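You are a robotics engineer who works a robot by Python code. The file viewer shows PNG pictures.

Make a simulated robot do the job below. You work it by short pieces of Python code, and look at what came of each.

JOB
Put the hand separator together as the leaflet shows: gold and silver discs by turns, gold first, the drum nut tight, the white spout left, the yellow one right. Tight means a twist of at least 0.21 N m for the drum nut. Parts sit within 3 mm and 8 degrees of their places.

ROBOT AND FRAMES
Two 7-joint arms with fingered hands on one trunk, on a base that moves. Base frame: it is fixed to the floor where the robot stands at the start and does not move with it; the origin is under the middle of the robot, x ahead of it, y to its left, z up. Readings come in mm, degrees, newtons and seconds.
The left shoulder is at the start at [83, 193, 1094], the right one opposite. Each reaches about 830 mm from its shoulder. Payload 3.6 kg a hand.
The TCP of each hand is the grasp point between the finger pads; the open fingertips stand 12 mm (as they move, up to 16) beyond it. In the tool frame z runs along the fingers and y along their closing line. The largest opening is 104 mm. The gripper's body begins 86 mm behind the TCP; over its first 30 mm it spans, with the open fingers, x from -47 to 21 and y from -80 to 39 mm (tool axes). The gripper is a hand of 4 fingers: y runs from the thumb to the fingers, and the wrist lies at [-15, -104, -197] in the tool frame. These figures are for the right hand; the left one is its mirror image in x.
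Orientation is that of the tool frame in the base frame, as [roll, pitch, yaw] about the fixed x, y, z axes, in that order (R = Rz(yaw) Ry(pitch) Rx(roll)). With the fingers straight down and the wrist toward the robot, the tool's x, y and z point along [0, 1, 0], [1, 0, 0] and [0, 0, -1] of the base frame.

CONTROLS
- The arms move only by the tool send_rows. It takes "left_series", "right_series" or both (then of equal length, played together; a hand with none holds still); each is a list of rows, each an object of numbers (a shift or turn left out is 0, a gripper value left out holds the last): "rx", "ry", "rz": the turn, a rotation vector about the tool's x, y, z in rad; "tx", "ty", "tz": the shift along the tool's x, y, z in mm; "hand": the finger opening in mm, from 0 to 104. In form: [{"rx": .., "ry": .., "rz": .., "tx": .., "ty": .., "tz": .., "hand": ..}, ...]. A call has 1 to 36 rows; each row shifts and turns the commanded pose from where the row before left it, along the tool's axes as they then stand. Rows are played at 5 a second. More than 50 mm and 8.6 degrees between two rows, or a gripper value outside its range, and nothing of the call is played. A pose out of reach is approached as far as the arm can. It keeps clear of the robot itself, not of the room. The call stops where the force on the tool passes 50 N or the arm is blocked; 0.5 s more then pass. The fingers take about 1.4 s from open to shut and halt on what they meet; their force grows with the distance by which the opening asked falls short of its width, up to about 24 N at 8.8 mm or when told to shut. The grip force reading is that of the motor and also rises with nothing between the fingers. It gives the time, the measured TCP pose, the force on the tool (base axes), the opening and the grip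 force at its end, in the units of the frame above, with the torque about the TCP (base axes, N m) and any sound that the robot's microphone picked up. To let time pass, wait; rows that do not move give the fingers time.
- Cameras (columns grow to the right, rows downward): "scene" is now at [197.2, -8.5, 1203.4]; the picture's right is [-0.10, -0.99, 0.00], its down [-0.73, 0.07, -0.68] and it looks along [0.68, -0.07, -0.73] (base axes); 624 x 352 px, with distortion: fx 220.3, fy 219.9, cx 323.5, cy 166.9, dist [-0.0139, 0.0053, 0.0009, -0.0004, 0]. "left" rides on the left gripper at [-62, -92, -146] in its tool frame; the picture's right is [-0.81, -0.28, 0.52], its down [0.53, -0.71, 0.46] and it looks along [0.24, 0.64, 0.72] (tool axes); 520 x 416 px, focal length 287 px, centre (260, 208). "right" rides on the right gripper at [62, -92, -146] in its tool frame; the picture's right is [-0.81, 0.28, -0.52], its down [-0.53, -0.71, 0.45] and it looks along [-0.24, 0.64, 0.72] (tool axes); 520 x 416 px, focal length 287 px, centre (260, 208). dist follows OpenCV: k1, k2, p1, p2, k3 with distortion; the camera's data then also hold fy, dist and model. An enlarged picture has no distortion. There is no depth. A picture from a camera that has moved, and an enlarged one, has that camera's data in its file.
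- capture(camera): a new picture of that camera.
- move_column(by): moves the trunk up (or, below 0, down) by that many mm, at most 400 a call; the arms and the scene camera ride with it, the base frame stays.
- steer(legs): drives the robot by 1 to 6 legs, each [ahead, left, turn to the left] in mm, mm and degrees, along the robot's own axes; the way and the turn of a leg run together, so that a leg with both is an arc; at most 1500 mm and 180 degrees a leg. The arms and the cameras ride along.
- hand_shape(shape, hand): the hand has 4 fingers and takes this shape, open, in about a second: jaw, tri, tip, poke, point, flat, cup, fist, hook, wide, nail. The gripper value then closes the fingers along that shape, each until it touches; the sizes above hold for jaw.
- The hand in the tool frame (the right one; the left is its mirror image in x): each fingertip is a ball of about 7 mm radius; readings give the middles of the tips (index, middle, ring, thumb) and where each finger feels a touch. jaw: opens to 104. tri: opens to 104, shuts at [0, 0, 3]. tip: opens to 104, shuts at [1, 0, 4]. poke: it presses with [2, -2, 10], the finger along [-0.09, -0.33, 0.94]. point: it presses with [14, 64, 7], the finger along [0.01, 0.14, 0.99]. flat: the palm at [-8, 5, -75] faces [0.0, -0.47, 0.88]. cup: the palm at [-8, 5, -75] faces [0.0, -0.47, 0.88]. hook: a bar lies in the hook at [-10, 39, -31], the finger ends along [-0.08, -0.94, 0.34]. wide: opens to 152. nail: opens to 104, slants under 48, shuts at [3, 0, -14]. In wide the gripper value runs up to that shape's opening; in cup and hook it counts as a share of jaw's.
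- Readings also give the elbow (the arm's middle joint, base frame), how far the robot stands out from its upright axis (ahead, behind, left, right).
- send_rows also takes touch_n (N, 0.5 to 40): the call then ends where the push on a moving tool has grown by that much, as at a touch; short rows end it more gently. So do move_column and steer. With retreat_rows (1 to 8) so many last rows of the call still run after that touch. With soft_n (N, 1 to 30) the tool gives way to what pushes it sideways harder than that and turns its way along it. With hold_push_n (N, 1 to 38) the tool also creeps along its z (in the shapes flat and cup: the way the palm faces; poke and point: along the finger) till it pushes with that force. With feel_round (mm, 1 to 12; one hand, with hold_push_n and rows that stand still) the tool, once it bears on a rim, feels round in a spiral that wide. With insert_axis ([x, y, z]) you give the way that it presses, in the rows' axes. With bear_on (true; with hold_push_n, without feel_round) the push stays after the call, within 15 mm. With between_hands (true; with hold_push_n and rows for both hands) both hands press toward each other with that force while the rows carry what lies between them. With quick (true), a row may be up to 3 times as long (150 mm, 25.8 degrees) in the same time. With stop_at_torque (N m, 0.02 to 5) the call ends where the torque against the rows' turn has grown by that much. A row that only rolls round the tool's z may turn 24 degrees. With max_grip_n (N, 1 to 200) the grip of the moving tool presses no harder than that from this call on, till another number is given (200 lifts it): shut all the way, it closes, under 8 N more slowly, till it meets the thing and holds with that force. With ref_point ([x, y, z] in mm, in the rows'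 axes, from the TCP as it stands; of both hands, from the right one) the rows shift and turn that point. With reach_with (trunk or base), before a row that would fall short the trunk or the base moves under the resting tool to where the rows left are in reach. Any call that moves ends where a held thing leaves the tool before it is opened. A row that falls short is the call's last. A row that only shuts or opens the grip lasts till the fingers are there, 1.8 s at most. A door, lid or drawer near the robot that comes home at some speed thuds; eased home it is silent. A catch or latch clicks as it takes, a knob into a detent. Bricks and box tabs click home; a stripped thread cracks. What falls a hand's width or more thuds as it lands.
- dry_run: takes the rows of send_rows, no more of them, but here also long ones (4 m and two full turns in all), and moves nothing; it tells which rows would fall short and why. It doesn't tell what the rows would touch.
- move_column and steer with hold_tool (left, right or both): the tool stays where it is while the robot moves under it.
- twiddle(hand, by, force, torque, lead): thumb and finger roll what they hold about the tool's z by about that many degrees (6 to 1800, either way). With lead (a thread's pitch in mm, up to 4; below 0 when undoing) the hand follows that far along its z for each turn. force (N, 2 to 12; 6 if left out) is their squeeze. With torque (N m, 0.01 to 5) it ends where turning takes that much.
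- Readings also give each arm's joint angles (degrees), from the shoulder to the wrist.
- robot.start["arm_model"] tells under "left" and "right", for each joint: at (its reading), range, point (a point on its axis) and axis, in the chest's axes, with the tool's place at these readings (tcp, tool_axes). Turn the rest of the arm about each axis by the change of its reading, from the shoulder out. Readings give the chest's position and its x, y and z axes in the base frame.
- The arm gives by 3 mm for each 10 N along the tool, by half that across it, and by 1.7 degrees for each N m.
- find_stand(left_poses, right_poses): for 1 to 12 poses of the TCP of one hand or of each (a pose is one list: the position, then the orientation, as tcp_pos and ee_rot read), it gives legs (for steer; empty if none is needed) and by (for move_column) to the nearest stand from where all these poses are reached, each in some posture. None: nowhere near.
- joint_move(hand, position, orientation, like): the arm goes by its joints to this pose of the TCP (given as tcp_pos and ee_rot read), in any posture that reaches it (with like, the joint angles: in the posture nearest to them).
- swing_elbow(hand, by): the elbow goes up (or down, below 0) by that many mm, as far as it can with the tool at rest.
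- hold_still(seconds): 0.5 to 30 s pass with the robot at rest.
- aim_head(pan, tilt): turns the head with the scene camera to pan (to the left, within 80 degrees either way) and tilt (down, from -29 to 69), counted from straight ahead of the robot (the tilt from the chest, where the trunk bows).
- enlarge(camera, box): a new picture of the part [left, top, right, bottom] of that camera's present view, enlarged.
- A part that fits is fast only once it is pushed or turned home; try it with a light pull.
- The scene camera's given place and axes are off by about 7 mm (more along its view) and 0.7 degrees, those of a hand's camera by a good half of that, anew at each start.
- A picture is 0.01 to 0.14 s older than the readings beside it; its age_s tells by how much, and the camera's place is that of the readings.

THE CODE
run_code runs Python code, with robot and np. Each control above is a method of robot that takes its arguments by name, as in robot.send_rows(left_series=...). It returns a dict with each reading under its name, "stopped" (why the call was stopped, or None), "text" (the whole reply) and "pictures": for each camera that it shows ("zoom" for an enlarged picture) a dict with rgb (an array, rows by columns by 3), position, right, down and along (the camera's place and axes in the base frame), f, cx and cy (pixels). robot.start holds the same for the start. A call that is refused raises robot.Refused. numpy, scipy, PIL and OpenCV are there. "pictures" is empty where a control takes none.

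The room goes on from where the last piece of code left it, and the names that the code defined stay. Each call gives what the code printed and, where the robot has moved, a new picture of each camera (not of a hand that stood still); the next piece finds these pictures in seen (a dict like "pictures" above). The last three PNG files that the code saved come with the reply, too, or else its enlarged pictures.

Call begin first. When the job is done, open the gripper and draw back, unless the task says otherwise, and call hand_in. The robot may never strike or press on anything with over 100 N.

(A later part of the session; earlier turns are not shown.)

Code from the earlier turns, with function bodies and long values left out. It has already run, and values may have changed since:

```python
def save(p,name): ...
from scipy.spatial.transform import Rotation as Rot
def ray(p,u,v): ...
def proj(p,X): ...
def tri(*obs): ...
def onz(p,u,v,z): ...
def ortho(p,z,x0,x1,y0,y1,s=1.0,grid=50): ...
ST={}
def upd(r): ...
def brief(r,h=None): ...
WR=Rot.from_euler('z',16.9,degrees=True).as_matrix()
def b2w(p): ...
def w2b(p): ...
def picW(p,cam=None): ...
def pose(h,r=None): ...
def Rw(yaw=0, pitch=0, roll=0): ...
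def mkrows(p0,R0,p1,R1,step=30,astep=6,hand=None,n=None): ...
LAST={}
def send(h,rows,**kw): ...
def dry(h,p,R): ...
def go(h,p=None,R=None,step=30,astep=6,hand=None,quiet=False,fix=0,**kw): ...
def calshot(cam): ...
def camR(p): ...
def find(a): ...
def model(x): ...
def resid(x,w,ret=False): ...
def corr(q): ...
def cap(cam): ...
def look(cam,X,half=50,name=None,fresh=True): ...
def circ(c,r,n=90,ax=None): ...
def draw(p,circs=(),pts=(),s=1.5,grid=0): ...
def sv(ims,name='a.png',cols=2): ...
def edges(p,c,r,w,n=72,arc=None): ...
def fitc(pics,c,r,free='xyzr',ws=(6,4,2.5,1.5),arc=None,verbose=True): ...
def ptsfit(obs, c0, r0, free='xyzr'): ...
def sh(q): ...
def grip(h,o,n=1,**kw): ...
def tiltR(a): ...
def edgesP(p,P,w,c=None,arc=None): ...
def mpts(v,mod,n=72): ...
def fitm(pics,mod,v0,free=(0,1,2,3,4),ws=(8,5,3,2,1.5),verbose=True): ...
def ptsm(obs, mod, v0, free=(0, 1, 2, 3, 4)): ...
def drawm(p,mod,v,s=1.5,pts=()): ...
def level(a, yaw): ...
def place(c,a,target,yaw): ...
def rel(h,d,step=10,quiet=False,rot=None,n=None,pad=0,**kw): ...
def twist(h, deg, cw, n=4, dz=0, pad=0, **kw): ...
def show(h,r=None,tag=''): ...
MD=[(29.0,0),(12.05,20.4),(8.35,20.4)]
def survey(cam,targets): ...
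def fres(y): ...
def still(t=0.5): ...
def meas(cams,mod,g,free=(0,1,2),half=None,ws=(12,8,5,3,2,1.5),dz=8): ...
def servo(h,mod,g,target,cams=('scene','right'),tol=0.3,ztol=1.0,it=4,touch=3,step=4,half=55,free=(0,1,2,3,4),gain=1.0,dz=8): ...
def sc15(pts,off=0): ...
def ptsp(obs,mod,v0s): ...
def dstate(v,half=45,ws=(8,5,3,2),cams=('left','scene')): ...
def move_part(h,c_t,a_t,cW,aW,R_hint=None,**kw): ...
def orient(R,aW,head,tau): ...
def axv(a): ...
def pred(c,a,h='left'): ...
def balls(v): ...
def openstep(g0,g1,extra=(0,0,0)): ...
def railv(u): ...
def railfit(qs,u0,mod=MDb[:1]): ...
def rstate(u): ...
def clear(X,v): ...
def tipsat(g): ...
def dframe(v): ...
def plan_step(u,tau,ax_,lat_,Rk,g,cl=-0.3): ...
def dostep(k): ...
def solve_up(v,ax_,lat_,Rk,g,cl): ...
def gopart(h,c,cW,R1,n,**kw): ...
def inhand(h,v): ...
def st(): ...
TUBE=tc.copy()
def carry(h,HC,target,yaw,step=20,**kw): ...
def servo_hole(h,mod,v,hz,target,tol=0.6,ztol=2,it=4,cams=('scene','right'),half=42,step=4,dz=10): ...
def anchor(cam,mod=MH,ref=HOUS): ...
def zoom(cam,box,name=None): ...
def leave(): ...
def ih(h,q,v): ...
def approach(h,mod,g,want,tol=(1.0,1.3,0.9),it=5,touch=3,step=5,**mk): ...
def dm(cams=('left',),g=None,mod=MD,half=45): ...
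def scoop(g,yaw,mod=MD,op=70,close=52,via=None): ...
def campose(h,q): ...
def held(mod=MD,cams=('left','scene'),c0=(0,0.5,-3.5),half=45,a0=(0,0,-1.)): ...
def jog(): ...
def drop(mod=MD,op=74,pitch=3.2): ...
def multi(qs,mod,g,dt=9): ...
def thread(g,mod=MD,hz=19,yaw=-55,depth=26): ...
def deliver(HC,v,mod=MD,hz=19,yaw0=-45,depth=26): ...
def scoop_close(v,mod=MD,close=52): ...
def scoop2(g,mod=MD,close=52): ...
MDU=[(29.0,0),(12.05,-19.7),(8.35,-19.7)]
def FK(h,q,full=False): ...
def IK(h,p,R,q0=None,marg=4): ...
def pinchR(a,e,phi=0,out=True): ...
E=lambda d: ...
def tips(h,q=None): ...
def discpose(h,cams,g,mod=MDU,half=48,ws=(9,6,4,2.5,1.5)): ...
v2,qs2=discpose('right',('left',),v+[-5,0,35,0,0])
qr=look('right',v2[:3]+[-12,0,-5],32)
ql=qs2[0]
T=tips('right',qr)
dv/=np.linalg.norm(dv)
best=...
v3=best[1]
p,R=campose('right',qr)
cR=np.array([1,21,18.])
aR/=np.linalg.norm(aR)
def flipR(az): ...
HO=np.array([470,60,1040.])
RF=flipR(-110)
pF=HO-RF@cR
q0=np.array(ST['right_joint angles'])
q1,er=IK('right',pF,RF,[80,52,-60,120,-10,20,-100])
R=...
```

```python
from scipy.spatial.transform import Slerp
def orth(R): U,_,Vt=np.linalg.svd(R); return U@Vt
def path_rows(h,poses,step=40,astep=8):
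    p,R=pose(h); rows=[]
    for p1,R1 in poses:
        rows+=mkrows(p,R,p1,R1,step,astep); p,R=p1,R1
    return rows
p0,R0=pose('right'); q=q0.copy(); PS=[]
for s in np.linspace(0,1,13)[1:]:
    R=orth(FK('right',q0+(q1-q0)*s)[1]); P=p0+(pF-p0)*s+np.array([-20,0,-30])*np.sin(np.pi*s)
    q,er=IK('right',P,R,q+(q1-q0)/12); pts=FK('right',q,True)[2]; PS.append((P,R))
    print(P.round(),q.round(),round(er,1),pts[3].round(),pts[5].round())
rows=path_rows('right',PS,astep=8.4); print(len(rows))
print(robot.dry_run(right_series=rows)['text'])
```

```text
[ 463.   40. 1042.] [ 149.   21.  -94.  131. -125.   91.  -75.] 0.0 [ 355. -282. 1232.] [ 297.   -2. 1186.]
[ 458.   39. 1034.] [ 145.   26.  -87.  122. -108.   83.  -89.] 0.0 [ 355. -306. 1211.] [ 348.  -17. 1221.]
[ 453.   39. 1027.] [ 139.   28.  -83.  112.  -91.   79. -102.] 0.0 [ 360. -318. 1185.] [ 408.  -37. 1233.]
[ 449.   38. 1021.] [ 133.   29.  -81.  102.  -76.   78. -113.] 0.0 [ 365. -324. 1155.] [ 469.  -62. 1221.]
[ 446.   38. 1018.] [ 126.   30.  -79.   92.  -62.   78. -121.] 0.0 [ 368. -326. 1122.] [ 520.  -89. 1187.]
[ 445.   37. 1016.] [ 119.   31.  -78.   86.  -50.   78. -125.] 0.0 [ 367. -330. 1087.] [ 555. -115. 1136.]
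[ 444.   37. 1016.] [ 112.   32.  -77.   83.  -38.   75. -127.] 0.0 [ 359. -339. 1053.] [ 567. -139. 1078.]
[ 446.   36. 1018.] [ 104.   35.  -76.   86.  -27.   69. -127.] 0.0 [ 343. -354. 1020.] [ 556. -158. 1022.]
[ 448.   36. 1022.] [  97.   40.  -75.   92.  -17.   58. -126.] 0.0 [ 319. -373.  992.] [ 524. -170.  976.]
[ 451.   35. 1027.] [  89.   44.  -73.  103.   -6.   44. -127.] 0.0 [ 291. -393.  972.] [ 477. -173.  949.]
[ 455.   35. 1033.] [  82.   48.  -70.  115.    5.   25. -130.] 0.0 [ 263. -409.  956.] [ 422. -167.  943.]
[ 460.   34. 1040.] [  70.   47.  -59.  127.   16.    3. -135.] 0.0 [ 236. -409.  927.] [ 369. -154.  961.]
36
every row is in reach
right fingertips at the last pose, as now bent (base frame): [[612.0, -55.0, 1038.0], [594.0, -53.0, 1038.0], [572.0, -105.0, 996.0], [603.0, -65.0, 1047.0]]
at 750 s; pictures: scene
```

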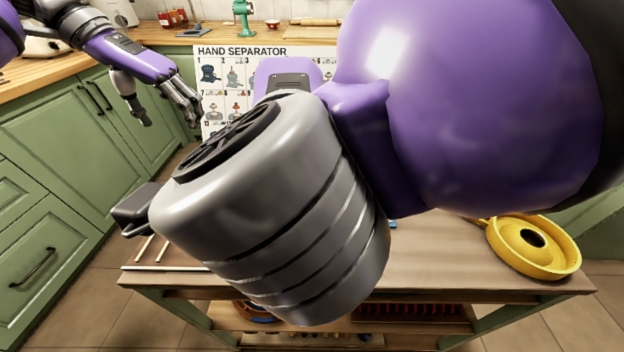

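```python
BODY=np.array([[x,y,z] for x in(-47,21) for y in(-80,39) for z in(-86,-116)]+[[62,-92,-146],[85,-110,-160],[-15,-104,-197],[0,50,-45],[0,-55,-45],[-47,0,-55]])
def clear(h,q):
    P,R,pts=FK(h,q,True); B=BODY*([1,1,1] if h=='right' else [-1,1,1]); X=list(P+B@R.T); rad=[5]*8+[20,15,45,10,12,10]
    for s in np.linspace(0,1,5): X.append(pts[3]*(1-s)+pts[5]*s); rad.append(55)
    X.append(pts[6]); rad.append(45)
    X=np.array(X); r=np.hypot(X[:,0]-541,X[:,1]+97.5)
    d=np.minimum(np.hypot(np.maximum(r-71,0),np.maximum(X[:,2]-921,0)),np.hypot(np.maximum(r-29,0),np.maximum(X[:,2]-996,0)))
    d=np.minimum(d,np.hypot(np.maximum(358-X[:,0],0),np.maximum(X[:,2]-830,0)))
    return (d-np.array(rad)).min()
RF=flipR(-115); pF=HO-RF@cR
Rstart=Rot.from_rotvec(E(-115)*np.pi).as_matrix()@RF
for sg in(1,-1):
    q=q0.copy(); PS=[]; S=Slerp([0,1],Rot.from_matrix([R0,Rstart])); print('dir',sg)
    C0=p0+R0@cR; C1=np.array([470,60,1070.])
    seq=[(C0+(C1-C0)*s,S(s).as_matrix()) for s in(.25,.5,.75,1)]+[(C1+(HO-C1)*s,Rot.from_rotvec(E(-115)*np.pi*s*sg).as_matrix()@Rstart) for s in np.linspace(0,1,9)[1:]]
    for C,R in seq:
        P=C-R@cR; q,er=IK('right',P,R,q); pts=FK('right',q,True)[2]; PS.append((P,R))
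        print(P.round(),q.round(),round(er,1),pts[3].round(),pts[5].round(),round(clear('right',q)))
    rows=path_rows('right',PS,astep=8.4); print(len(rows)); print(robot.dry_run(right_series=rows[:36])['text'])
    globals()['PS%d'%(sg>0)]=PS
```

```text
dir 1
[ 465.   37. 1056.] [ 134.   28.  -88.  140. -153.   92.  -86.] 13.3 [ 368. -315. 1157.] [ 286.  -38. 1149.] 129
[ 461.   35. 1061.] [ 113.   39.  -67.  140. -148.   71. -112.] 14.7 [ 343. -370. 1067.] [ 318.  -95. 1155.] 122
[ 460.   34. 1065.] [ 111.   49.  -66.  138. -139.   48. -123.] 0.0 [ 308. -413. 1065.] [ 341. -137. 1147.] 117
[ 459.   35. 1070.] [ 112.   52.  -67.  129. -107.   29. -155.] 0.0 [ 296. -425. 1072.] [ 390. -163. 1149.] 97
[ 459.   35. 1066.] [ 112.   51.  -67.  135. -125.   34. -159.] 0.0 [ 300. -421. 1070.] [ 361. -149. 1148.] 110
[ 459.   35. 1063.] [ 110.   49.  -67.  140. -141.   40. -168.] 1.8 [ 305. -415. 1060.] [ 336. -137. 1135.] 107
[ 459.   35. 1060.] [ 123.   50.  -86.  140. -160.   34. -168.] 19.2 [ 307. -416. 1104.] [ 336. -129. 1118.] 97
[ 459.   35. 1056.] [ 149.   44. -106.  140. -160.   37. -168.] 53.8 [ 308. -391. 1200.] [ 325. -107. 1146.] 118
[ 458.   35. 1052.] [ 165.   28. -117.  140. -160.   49. -168.] 91.1 [ 306. -319. 1283.] [ 301.  -61. 1153.] 146
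[ 458.   35. 1048.] [ 166.   -1. -121.  140. -160.   86. -168.] 118.5 [ 321. -167. 1302.] [ 247.    8. 1084.] 161
[ 458.   35. 1044.] [ 166.  -19. -131.  140. -160.  106. -168.] 130.5 [ 307.  -74. 1283.] [ 225.    8. 1018.] 115
[ 457.   35. 1040.] [ 166.  -19. -135.  140. -160.  108. -168.] 163.0 [ 308.  -75. 1282.] [ 236.   -3. 1011.] 115
32
right hand would fall short: row 17, 18, 19, 20, 21, 22, 23, 24, 25, 26, 27, 28, 29, 30, 31, 32 (row 17: joint 4, 5 at its end (1 is at the shoulder); short by 2.0 mm and 4.0 degrees; another posture of the arm reaches the last pose; with reach_with the robot looks for a place from which the rows are in reach)
right fingertips at the last pose, as now bent (base frame): [[610.0, -56.0, 1039.0], [593.0, -52.0, 1039.0], [566.0, -102.0, 997.0], [601.0, -65.0, 1047.0]]
dir -1
[ 465.   37. 1056.] [ 134.   28.  -88.  140. -153.   92.  -86.] 13.3 [ 368. -315. 1157.] [ 286.  -38. 1149.] 129
[ 461.   35. 1061.] [ 113.   39.  -67.  140. -148.   71. -112.] 14.7 [ 343. -370. 1067.] [ 318.  -95. 1155.] 122
[ 460.   34. 1065.] [ 111.   49.  -66.  138. -139.   48. -123.] 0.0 [ 308. -413. 1065.] [ 341. -137. 1147.] 117
[ 459.   35. 1070.] [ 112.   52.  -67.  129. -107.   29. -155.] 0.0 [ 296. -425. 1072.] [ 390. -163. 1149.] 97
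[ 459.   35. 1066.] [ 107.   52.  -65.  124.  -89.   26. -155.] 0.0 [ 293. -425. 1054.] [ 416. -175. 1131.] 79
[ 459.   35. 1062.] [ 100.   51.  -62.  120.  -74.   26. -153.] 0.0 [ 289. -422. 1028.] [ 435. -184. 1103.] 69
[ 458.   35. 1058.] [  92.   50.  -59.  118.  -62.   24. -148.] 0.0 [ 282. -418. 1002.] [ 444. -188. 1069.] 49
[ 458.   35. 1054.] [  86.   49.  -57.  117.  -53.   22. -141.] 0.0 [ 272. -415.  977.] [ 442. -187. 1033.] 11
[ 458.   35. 1050.] [  79.   48.  -56.  118.  -44.   18. -133.] 0.0 [ 260. -412.  956.] [ 429. -181. 1001.] 22
[ 458.   35. 1047.] [  74.   47.  -56.  121.  -35.   12. -124.] 0.0 [ 247. -409.  938.] [ 407. -171.  976.] 23
[ 457.   35. 1044.] [  69.   47.  -57.  125.  -26.    4. -115.] 0.0 [ 235. -406.  923.] [ 380. -158.  962.] 21
[ 457.   35. 1040.] [  66.   45.  -56.  131.  -17.   -5. -106.] 0.0 [ 226. -401.  909.] [ 351. -144.  961.] 49
32
every row is in reach
right fingertips at the last pose, as now bent (base frame): [[610.0, -55.0, 1039.0], [593.0, -51.0, 1039.0], [566.0, -101.0, 997.0], [600.0, -64.0, 1047.0]]
at 750 s; pictures: scene
```

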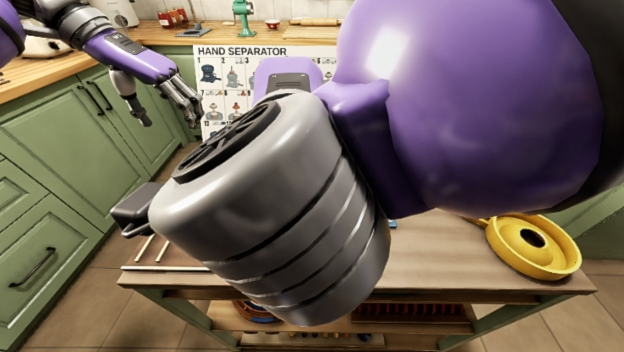

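```python
C1=np.array([465,75,1115.]); HO=np.array([470,65,1050.])
def Rroll(s): return Rot.from_rotvec(-E(-115)*np.pi*s).as_matrix()@Rstart
q=np.array([112,52,-67,129,-107,29,-155.])
for s in np.linspace(0,1,9):
    R=Rroll(s); q,er=IK('right',C1-R@cR,R,q); print(q.round(),round(er,1),round(clear('right',q)))
go('right',C1-Rstart@cR,Rstart,step=15,astep=4)
print(ST['right_joint angles'])
R=Rroll(0.5); go('right',C1-R@cR,R,step=15,astep=4)
print(ST['right_joint angles'],clear('right',ST['right_joint angles']),ST['right_touch'])
```

```text
[ 118.   48.  -65.  127. -105.   34. -151.] 0.0 139
[ 114.   48.  -63.  123.  -91.   31. -146.] 0.0 122
[ 108.   48.  -61.  120.  -80.   29. -140.] 0.0 112
[ 102.   48.  -60.  119.  -70.   25. -132.] 0.0 95
[  97.   48.  -60.  119.  -62.   20. -122.] 0.0 65
[  94.   49.  -63.  122.  -55.   12. -111.] 0.0 52
[  93.   50.  -67.  126.  -46.    2. -101.] 0.0 59
[ 93.  49. -71. 131. -35.  -8. -92.] 0.0 69
[ 92.  48. -72. 137. -23. -19. -84.] 0.0 83
r p[ 454.4   50.3 1114.8] ypr[61.5 41.   5.4] F[0.  0.1 0.2] T[-0.    0.05  0.03] gap 0.7 gf 5.0 xx-x 
[156.7, 48.9, -109.7, 127.4, -125.0, 8.4, -118.0]
r p[ 453.2   49.2 1112.8] ypr[24.2 -2.7 93.1] F[-0.3 -0.2  1. ] T[0.04 0.03 0.  ] gap 0.7 gf 5.0 xx-x 
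[147.5, 47.9, -120.7, 119.5, -112.9, -21.8, -56.0] 65.19034069455964 [[10.2, 0.0, 4.1], [-11.4, 1.7, 3.0], None, [0.3, -3.3, 2.3]]
at 759 s; pictures: scene, right
```

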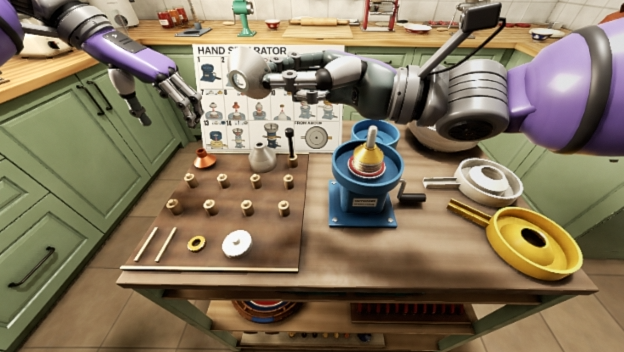

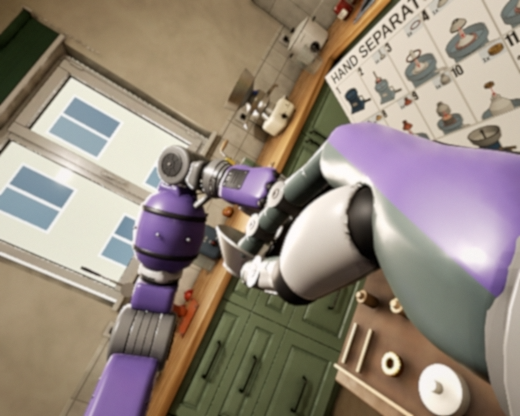

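```python
print(dry('right',C1-RF@cR,RF))
go('right',C1-RF@cR,RF,step=15,astep=4)
print(ST['right_joint angles'],clear('right',ST['right_joint angles']))
go('right',HO-RF@cR,RF,step=10,astep=4,touch_n=5); still()
print(ST['right_joint angles'],clear('right',ST['right_joint angles']),ST['right_touch'])
g=pred(cR,aR,'right'); print(g)
qs=[look(c_,g[:3]+[0,0,8],45) for c_ in('scene','right')]
v=multi(qs,MD,g)
sv([drawm(q,MD,v) for q in qs])
```

```text
every row is in reach
right fingertips at the last pose, as now bent (base frame): [[601.0, -43.0, 1115.0], [583.0, -40.0, 1114.0], [557.0, -90.0, 1072.0], [591.0, -53.0, 1123.0]]
r p[ 451.8   51.8 1115.4] ypr[  68.3  -41.2 -174.9] F[-0.3  0.8  0.1] T[ 0.01 -0.01 -0.01] gap 0.7 gf 5.5 xx-x 
[128.2, 47.5, -110.1, 136.7, -53.3, -35.8, -41.7] 83.96858060883062
r p[ 457.1   40.2 1049.1] ypr[  68.5  -40.7 -174.7] F[ 0.2 -0.2 -0.9] T[ 0.03 -0.02  0.01] gap 0.1 gf 5.1 xx-x 
[115.7, 48.0, -111.8, 130.9, -72.4, -36.7, -34.3] 53.61155770997502 [[9.7, -1.1, 3.6], [-11.3, 3.1, 3.9], None, [0.4, -3.0, 2.1]]
[ 469.75   64.79 1049.03    0.09   -0.08]
multi [ 473.96   64.26 1048.26   -6.54   -1.75] q 0.58
at 767 s; pictures: scene, right, a.png
```

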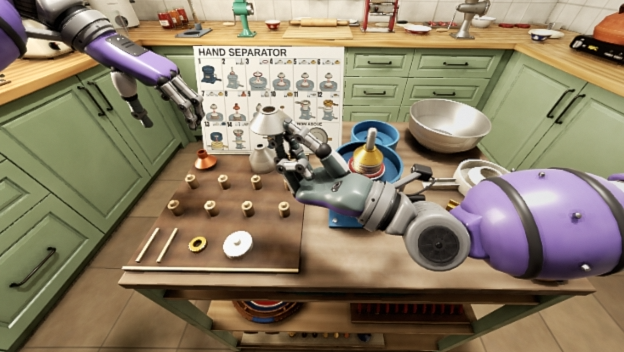

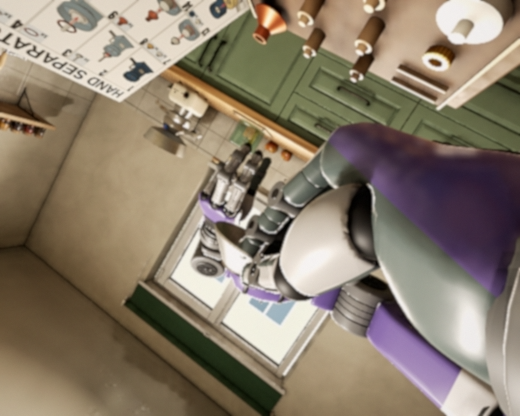

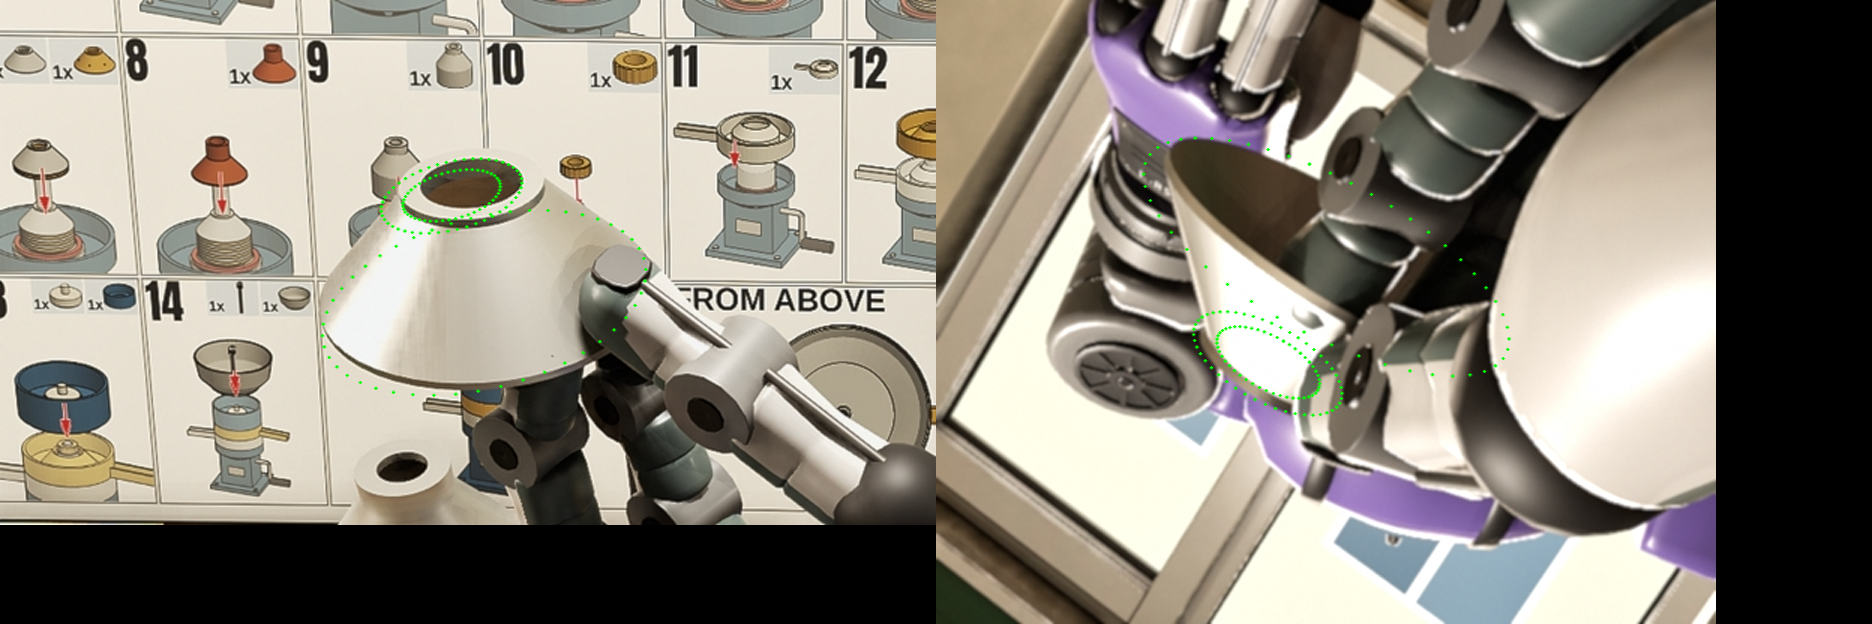

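```python
print(dry('left',[470,65,1100],Rw(-25)))
go('left',[520,190,1110],Rw(-55),step=25,hand=74)
go('left',[471,66,1095],Rw(-25),step=15); still()
qs=[look(c_,g[:3]+[0,0,8],45) for c_ in('scene','left')]
v=multi(qs,MD,g+[0,0,0,0,4])
sv([drawm(q,MD,v) for q in qs])
```

```text
every row is in reach
left fingertips at the last pose, as now bent (base frame): [[646.0, -43.0, 1097.0], [649.0, -25.0, 1097.0], [602.0, -3.0, 1156.0], [563.0, -22.0, 1098.0]]
l p[ 522.2  190.5 1110.1] ypr[-54.9   0.1  -0. ] F[-0.6  0.2  0.8] T[-0.06 -0.01 -0.01] gap 76.0 gf 0.0  
l p[ 470.4   66.  1095.5] ypr[-25.   -0.2   0. ] F[-0.5 -1.3 -0.6] T[ 0.02  0.02 -0.03] gap 76.0 gf 0.0  
multi [ 471.55   63.22 1051.68    1.38   -0.18] q 0.83
at 772 s; pictures: scene, left, a.png
```

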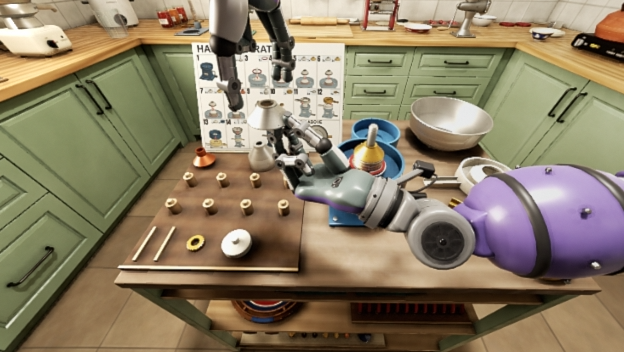

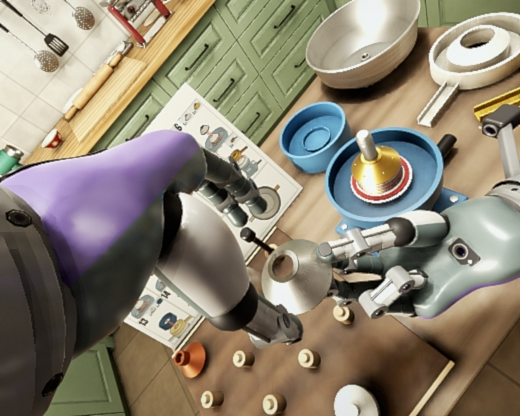

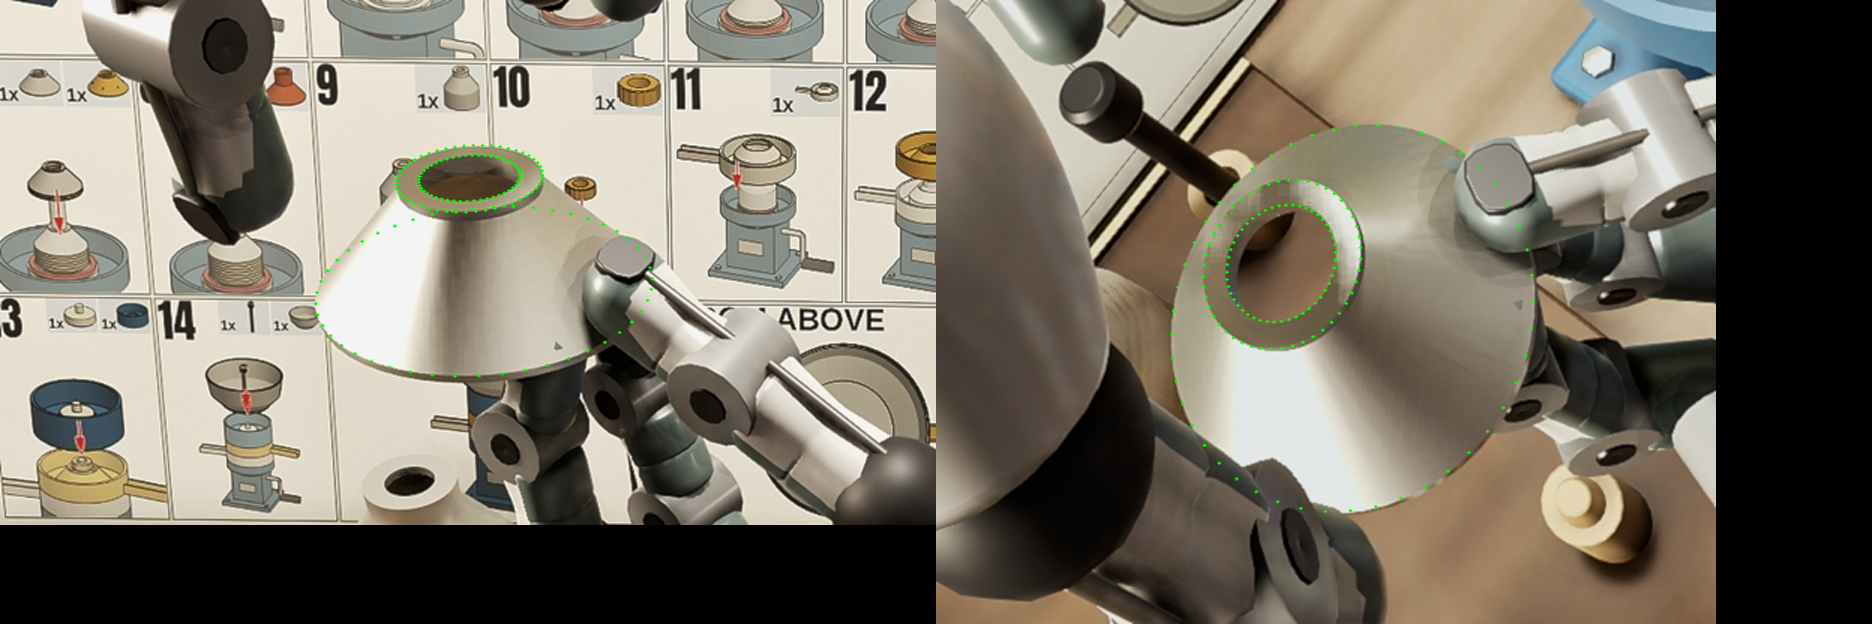

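```python
def appr2(want,v,tol=(0.7,0.8,0.6),it=6,mod=MD,half=42):
    for i in range(it+1):
        qs=[look(c_,v[:3]+[0,0,8],half) for c_ in('left','scene')]
        v=fitm(qs,mod,v,ws=(6,4,2.5,1.5)); c,a=ih('left',qs[0],v); print('  in hand',c,a.round(3))
        e=c-np.array(want)
        if (np.abs(e)<tol).all() or i==it or fitm.q<0.5: break
        d=pose('left')[1]@e
        r=rel('left',d*(1 if np.linalg.norm(d)>5 else 0.7),step=4 if np.linalg.norm(d)>5 else 0.7,pad=3,touch_n=2,quiet=True)
        if r['stopped']: break
    return v,qs
v,qs=appr2([0,0.5,14],v,tol=(1.5,1.5,3))
v,qs=appr2([0,0.5,2.0],v)
sv([drawm(q,MD,v) for q in qs]); show('left')
```

```text
fit [ 471.53   63.2  1051.67    1.34   -0.16] inl 0.80 393
  in hand [-2.26  1.29 44.45] [-0.03  0.   -1.  ]
fit [ 471.23   63.93 1052.41    3.85   -1.56] inl 0.60 364
  in hand [-0.45 -0.26 12.19] [-0.07  0.   -1.  ]
fit [ 471.15   63.96 1052.5     3.88   -1.56] inl 0.61 368
  in hand [-0.46 -0.34 12.1 ] [-0.07  0.   -1.  ]
fit [ 471.47   63.24 1052.32    3.77   -1.43] inl 0.77 333
  in hand [0.33 1.97 3.31] [-0.07  0.   -1.  ]
fit [ 471.75   62.26 1051.76    2.43   -1.11] inl 0.85 326
  in hand [-0.19  1.73  2.82] [-0.05 -0.   -1.  ]
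fit [ 471.59   62.08 1051.85    2.29   -1.1 ] inl 0.78 326
  in hand [ 0.21 -0.26  2.01] [-0.05 -0.   -1.  ]
l p[ 470.6   62.7 1054.4] ypr[-25.1  -0.2  -0. ] Fm[-0.3 -0.3 -0.2] T[ 0.02 -0.02  0.  ] gap 76.0 gf 0.1
at 778 s; pictures: scene, left, a.png
```

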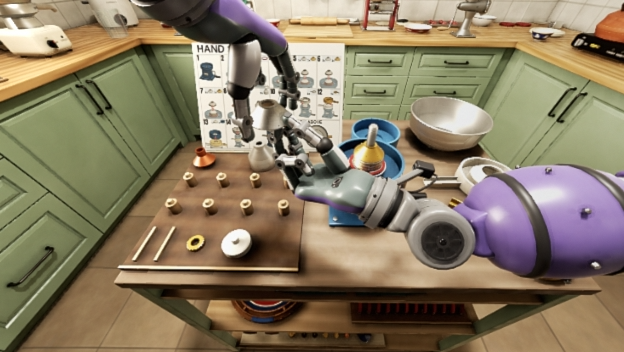

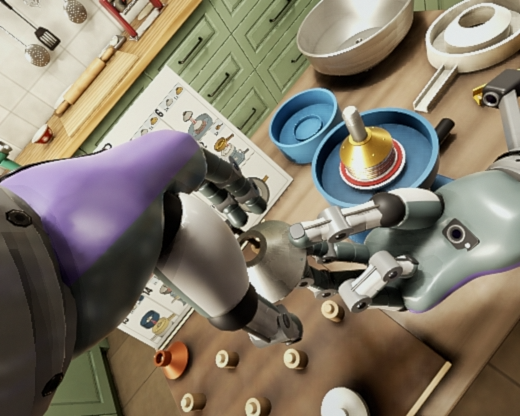

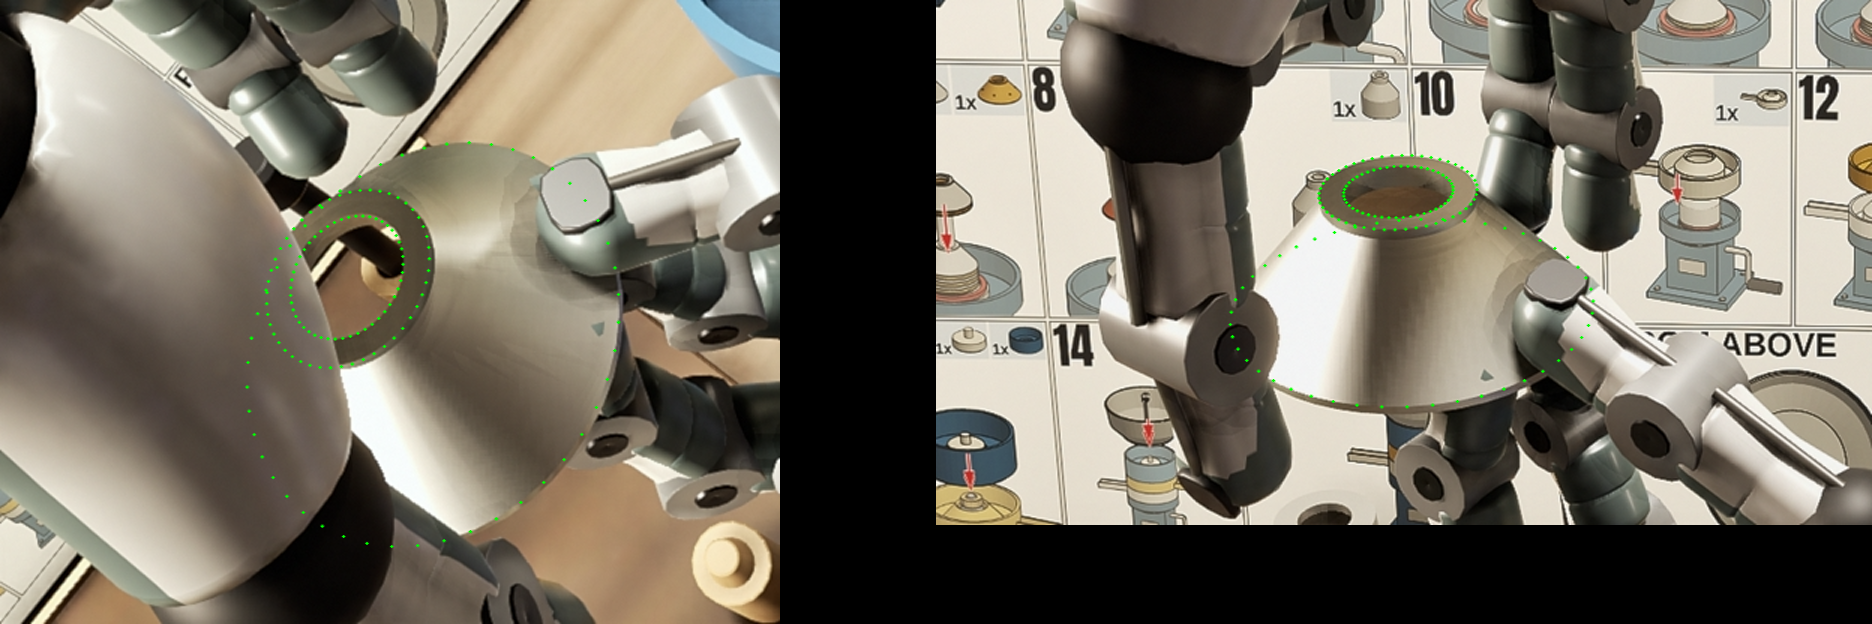

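```python
grip('left',58,3,max_grip_n=1.5); grip('left',52,6); show('left'); print(LAST['r'].get('left_touch'),ST['left_fingertips'])
r=upd(robot.hold_still(seconds=1.5)); show('left'); print(r.get('left_touch'))
HC,v,qs=held(MD,c0=(0,0,2))
sv([drawm(q,MD,v) for q in qs])
```

```text
l p[ 470.6   62.8 1054.4] ypr[-25.1  -0.2  -0. ] Fm[-0.  -0.1 -0. ] T[0.02 0.02 0.  ] gap 55.3 gf 1.6 xx-x 
[[-7.1, 28.2, 4.4], [8.0, 28.7, 3.4], None, [1.2, -28.5, 3.3]] [[-8.8, 34.1, 3.7], [8.8, 34.4, 4.2], [25.5, -6.8, -58.8], [-0.3, -35.8, 3.3]]
l p[ 470.6   62.8 1054.4] ypr[-25.1  -0.2  -0. ] Fm[-0.  -0.1 -0. ] T[0.02 0.02 0.  ] gap 55.3 gf 1.6 xx-x 
[[-7.2, 27.7, 4.2], [8.5, 27.3, 4.0], None, [0.6, -29.1, 2.5]]
   held [ 0.24 -0.18  2.18] [-0.04 -0.01 -1.  ] W [ 471.74   62.19 1051.81    1.91   -1.08] q 0.81
at 783 s; pictures: scene, left, a.png
```

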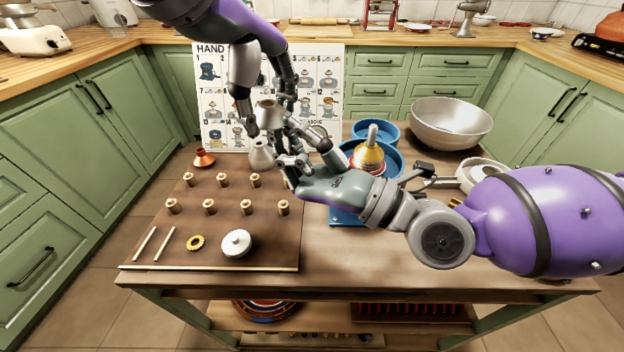

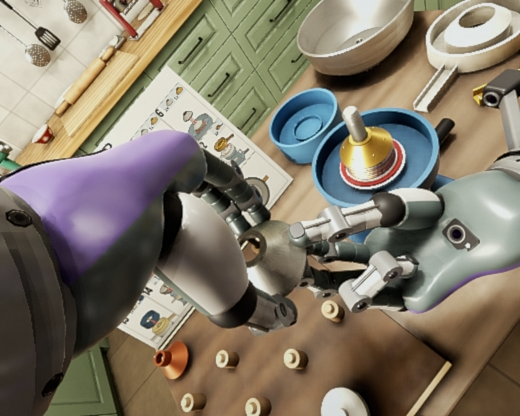

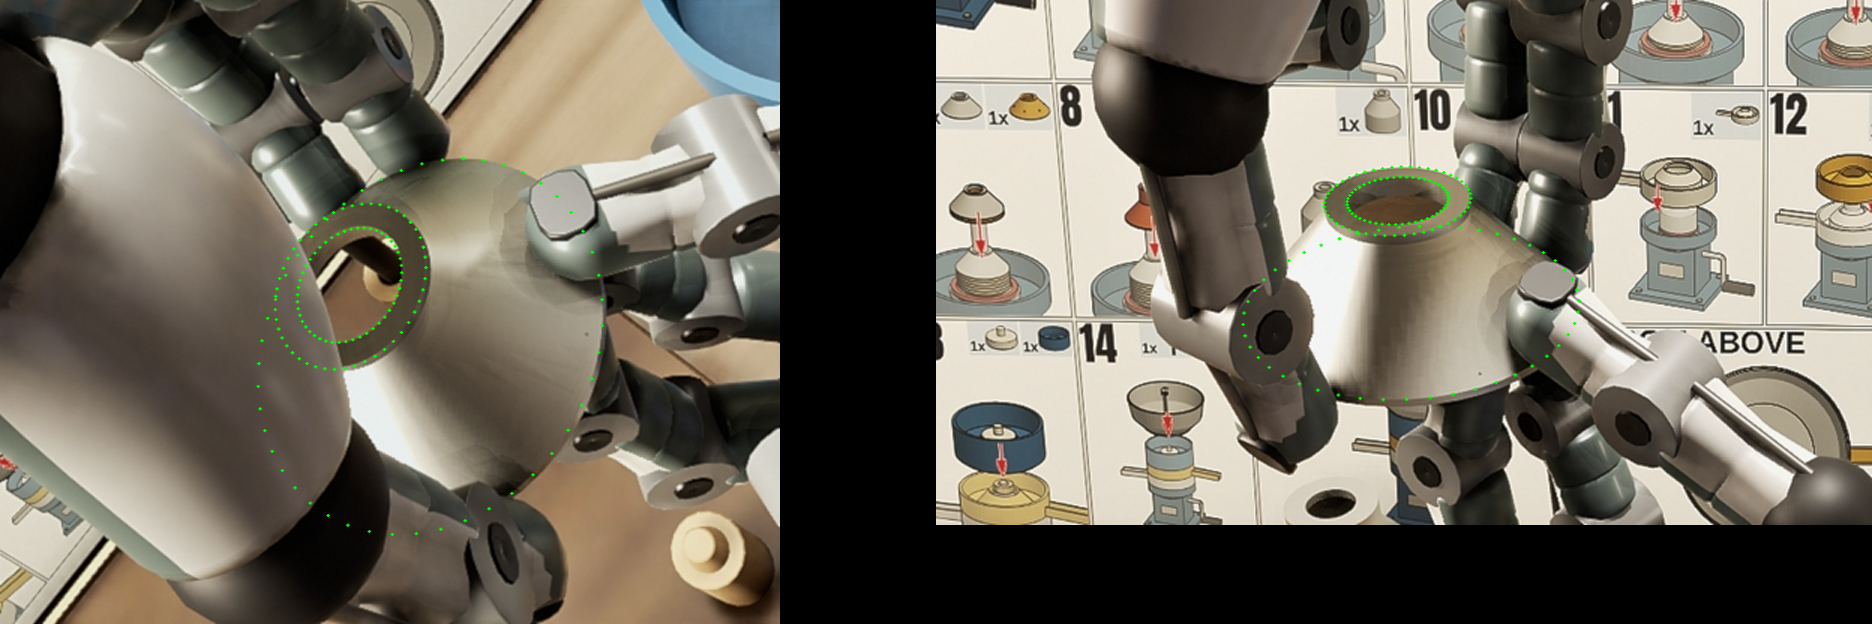

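```python
grip('right',7,3); grip('right',13,3); show('right'); show('left'); print(LAST['r'].get('left_touch'),LAST['r'].get('right_touch'))
HC,v,qs=held(MD,c0=HC[0],a0=HC[1])
if abs(HC[1][2])>0.99 and 0<HC[0][2]<4.5:
    zr=pose('right')[1][:,2]
    rel('right',-zr*24,step=3,pad=2); show('left')
    HC,v,qs=held(MD,c0=HC[0],a0=HC[1])
sv([drawm(q,MD,v) for q in qs])
```

```text
r p[ 457.5   39.1 1049.5] ypr[  68.8  -40.5 -174.2] Fm[-0.  -0.2  0. ] T[-0.04  0.03  0.03] gap 11.7 gf 0.1  
l p[ 470.6   62.8 1054.4] ypr[-25.1  -0.2  -0. ] Fm[-0.2  0.1  0.1] T[0.02 0.03 0.01] gap 54.9 gf 1.3 xx-x 
[[-6.5, 26.8, 5.0], [7.1, 28.0, 3.8], None, [0.3, -28.4, 2.4]] None
   held [ 0.15 -0.47  2.03] [-0.06 -0.01 -1.  ] W [ 471.32   62.24 1051.93    3.07   -1.73] q 0.81
r p[ 449.9   26.6 1032. ] ypr[  68.9  -40.4 -174.4] Fm[-0.4  0.1 -0.3] T[ 0.01  0.01 -0.02] gap 11.7 gf 0.1  
l p[ 470.6   62.8 1054.4] ypr[-25.1  -0.2  -0. ] Fm[ 0.  -0.1 -0. ] T[-0.02  0.01  0.  ] gap 54.9 gf 0.8 xx-x 
   held [ 0.21 -0.45  2.09] [-0.06 -0.01 -1.  ] W [ 471.47   62.25 1051.88    3.07   -1.74] q 0.80
at 787 s; pictures: scene, right, a.png
```

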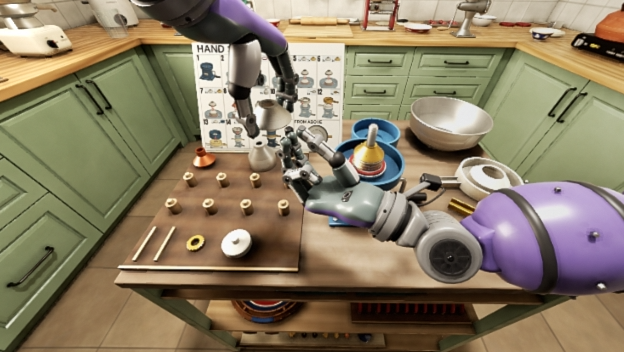

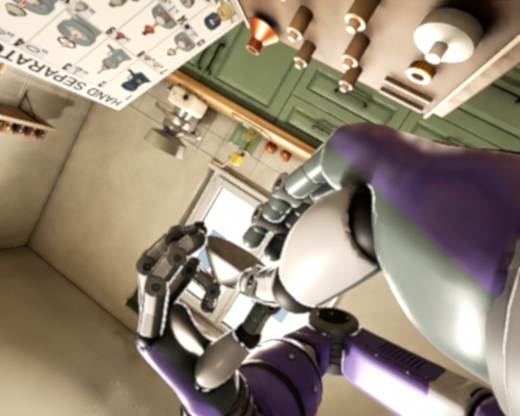

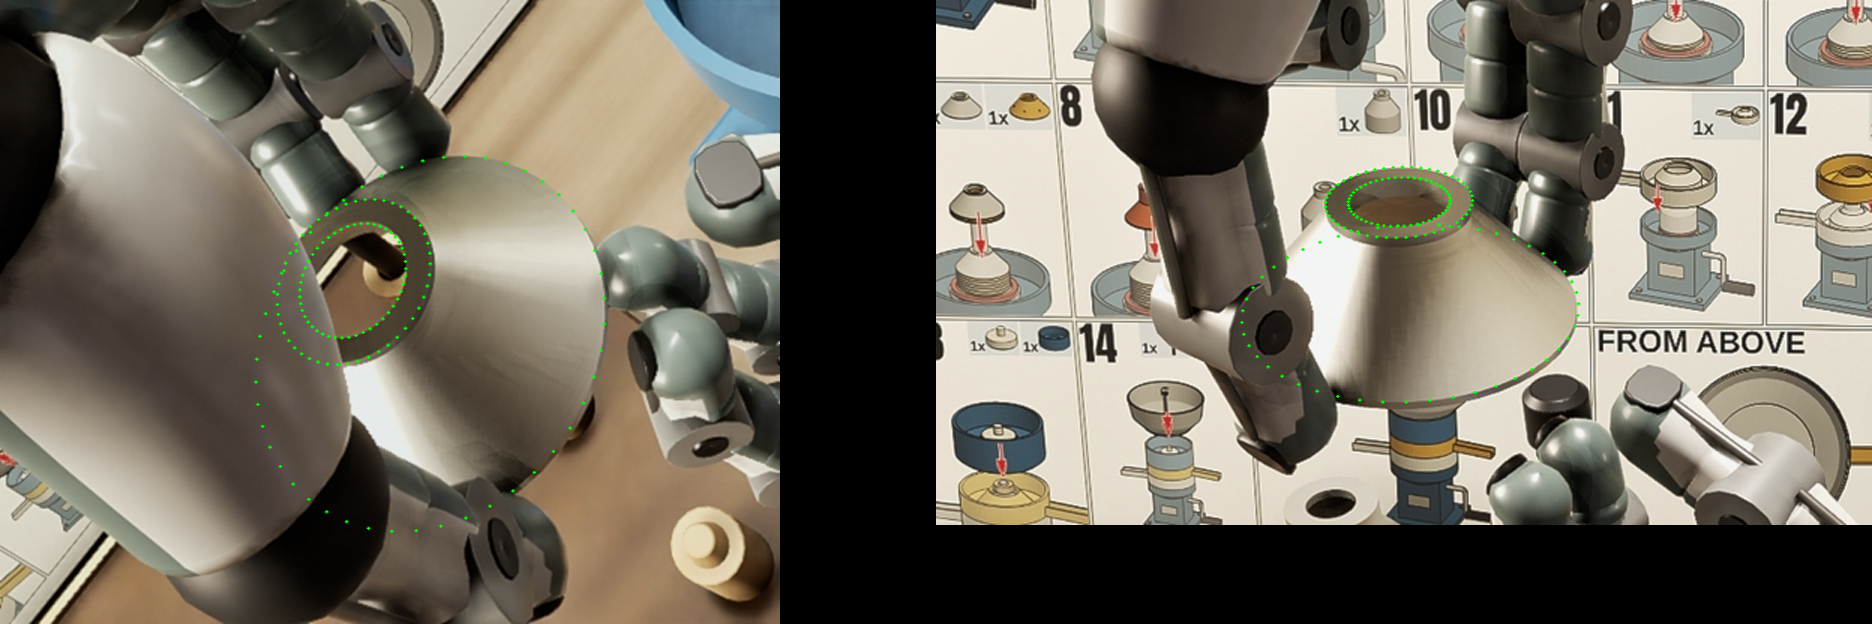

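```python
p0,R0=pose('right')
seq=[(p0+[-5,-35,-5],R0),(np.array([480,-70,1110.]),R0),(np.array([560,-150,1170.]),Rroll(0.8)),(np.array([570,-170,1170.]),Rroll(0.5)),(np.array([570,-190,1150.]),Rroll(0.2)),(np.array([560,-220,1120.]),Rroll(0)),(np.array([500,-322,1055.]),Rw(20))]
q=np.array(ST['right_joint angles']); pp,RR=p0,R0
for P,R in seq:
    S=Slerp([0,1],Rot.from_matrix([RR,R]))
    for s in(.5,1):
        q,er=IK('right',pp+(P-pp)*s,S(s).as_matrix(),q); print((pp+(P-pp)*s).round(),q.round(),round(er,1),round(clear('right',q)))
    pp,RR=P,R
rows=path_rows('right',seq,astep=20,step=100); print(len(rows)); print(robot.dry_run(right_series=rows[:36])['text'])
```

```text
[ 447.    9. 1030.] [ 114.   54. -113.  133.  -82.  -36.  -28.] 0.0 42
[ 445.   -8. 1027.] [ 115.   58. -114.  133.  -88.  -35.  -23.] 0.0 36
[ 462.  -39. 1068.] [ 122.   65. -113.  133.  -94.  -30.   -9.] 0.0 32
[ 480.  -70. 1110.] [ 132.   70. -113.  132. -104.  -26.   10.] 0.0 32
[ 520. -110. 1140.] [ 144.   68. -122.  116. -130.  -35.   27.] 0.0 45
[ 560. -150. 1170.] [ 149.   63. -125.   97. -143.  -48.   30.] 0.0 84
[ 565. -160. 1170.] [ 148.   59. -122.   85. -153.  -56.   15.] 0.0 124
[ 570. -170. 1170.] [ 149.   55. -121.   75. -160.  -62.   -2.] 0.0 150
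[ 570. -180. 1160.] [ 157.   53. -131.   72. -160.  -65.  -26.] 0.0 175
[ 570. -190. 1150.] [ 166.   52. -140.   75. -160.  -62.  -51.] 0.0 187
[ 565. -205. 1135.] [ 166.   54. -141.   76. -160.  -62.  -69.] 15.0 182
[ 560. -220. 1120.] [ 166.   58. -141.   79. -160.  -60.  -89.] 29.4 181
[ 530. -271. 1088.] [ 166.   68. -143.   90. -160.  -43.  -89.] 118.6 179
[ 500. -322. 1055.] [ 166.   77. -109.  108.  -81.   72. -167.] 0.0 197
16
right hand would fall short: row 12, 13, 14, 15, 16 (row 12: joint 1, 5 at its end (1 is at the shoulder); short by 4.0 mm and 3.0 degrees; another posture of the arm reaches the last pose; with reach_with the robot looks for a place from which the rows are in reach)
right fingertips at the last pose, as now bent (base frame): [[749.0, -378.0, 1052.0], [758.0, -391.0, 1052.0], [753.0, -417.0, 1112.0], [732.0, -401.0, 1053.0]]
at 787 s; pictures: scene
```

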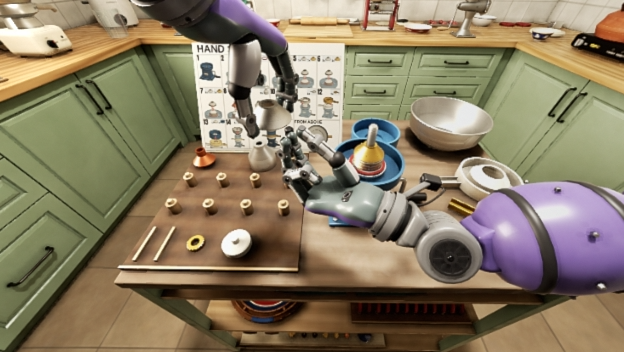

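```python
for P,R in seq[:3]+[(np.array([570,-230,1170.]),Rroll(0.5))]:
    r=go('right',P,R,step=20,astep=6,quiet=True)
    if r['stopped']: break
q0=np.array(ST['right_joint angles']); print(q0,clear('right',q0))
q1,er=IK('right',np.array([520,-322,1130.]),Rw(15),[122,76,-60,108,-89,82,-160]); print(q1.round(),er)
for s in np.linspace(0,1,7):
    q=q0+(q1-q0)*s; P,R,pts=FK('right',q,True); print(P.round(),pts[5].round(),round(clear('right',q)))
show('left')
```

```text
[ 144.6   57.9 -116.6   65.2 -164.6  -72.5    1. ] 192.18462577346247
[ 134.   66.  -59.   97.  -91.   95. -163.] 0.001253879566727188
[ 572. -232. 1168.] [ 554. -454. 1147.] 192
[ 643. -236. 1235.] [ 549. -429. 1172.] 248
[ 699. -270. 1273.] [ 537. -408. 1202.] 277
[ 724. -307. 1263.] [ 519. -391. 1234.] 277
[ 704. -321. 1217.] [ 493. -378. 1267.] 277
[ 631. -317. 1163.] [ 461. -369. 1299.] 259
[ 520. -322. 1130.] [ 423. -363. 1327.] 247
l p[ 470.5   62.7 1053.9] ypr[-25.1  -0.2  -0. ] F[-0.2  0.6 -0.3] T[-0.03 -0.    0.  ] gap 54.9 gf 1.2 xx-x
at 794 s; pictures: scene, right
```

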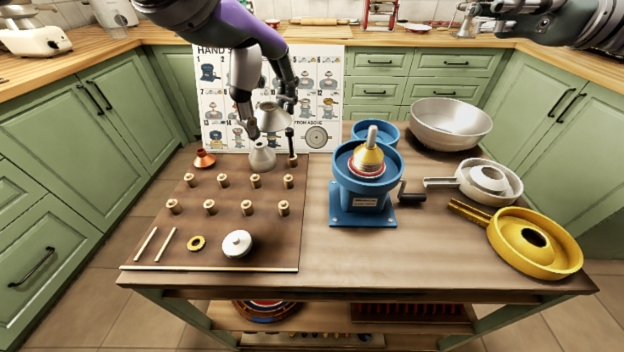

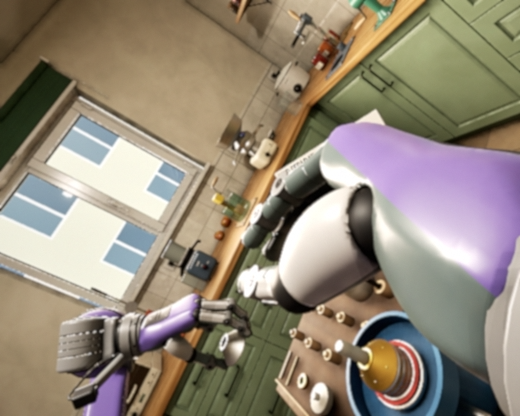

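```python
def jmove(h,p,R,like=None):
    kw={} if like is None else dict(like=[float(x) for x in like])
    r=upd(robot.joint_move(hand=h,position=[float(x) for x in w2b(p)],orientation=[float(x) for x in Rot.from_matrix(WR@R).as_euler('xyz',degrees=True)],**kw)); show(h,r); return r
jmove('right',[520,-322,1130],Rw(15),q1)
go('right',[500,-322,1055],Rw(20),step=20,hand=100); show('left')
HC,v,qs=held(MD,c0=HC[0],a0=HC[1])
r=carry('left',HC,[500,10,1040],-35,step=7)
if not r['stopped']: r=carry('left',HC,[TUBE[0],TUBE[1],1016],-55,step=7)
still(); HC,v,qs=held(MD,c0=HC[0],a0=HC[1]); show('left')
```

```text
r p[ 519.9 -321.9 1130.6] ypr[15.1  0.1 -0.2] F[-0.1  1.1 -0.3] T[-0.04 -0.01 -0.02] gap 11.8 gf 0.1  
r p[ 501.  -322.9 1054.1] ypr[19.9 -0.1  0.2] F[-0.4 -0.3 -0.4] T[-0.   -0.01  0.  ] gap 96.7 gf 0.1  
l p[ 469.4   63.1 1053.5] ypr[-25.1  -0.2  -0. ] F[ 0.  -0.5 -0.3] T[-0.01 -0.01  0.01] gap 54.9 gf 1.6 xx-x 
   held [ 0.22 -0.47  2.05] [-0.06 -0.01 -1.  ] W [ 471.34   62.3  1051.41    3.04   -1.72] q 0.79
l p[ 502.1    9.8 1043.3] ypr[-35.   -0.3  -3.7] F[-0.3  0.3 -0.2] T[ 0.01 -0.03 -0.02] gap 54.9 gf 1.4 xx-x 
l p[ 540.8  -99.5 1016.6] ypr[-54.9  -0.6  -3.7] F[0.4 0.2 0.3] T[-0.02 -0.02 -0.01] gap 54.9 gf 1.7 xx-x 
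   held [ 0.34 -0.04  2.54] [-0.07 -0.01 -1.  ] W [ 542.81  -98.35 1014.14    0.41    0.19] q 0.89
l p[ 540.8  -99.5 1016.6] ypr[-54.9  -0.6  -3.7] F[0.4 0.2 0.3] T[-0.02 -0.02 -0.01] gap 54.9 gf 1.7 xx-x
at 806 s; pictures: scene, right, left, 1732_zoom.png, 1738_zoom.png, 1740_zoom.png
```

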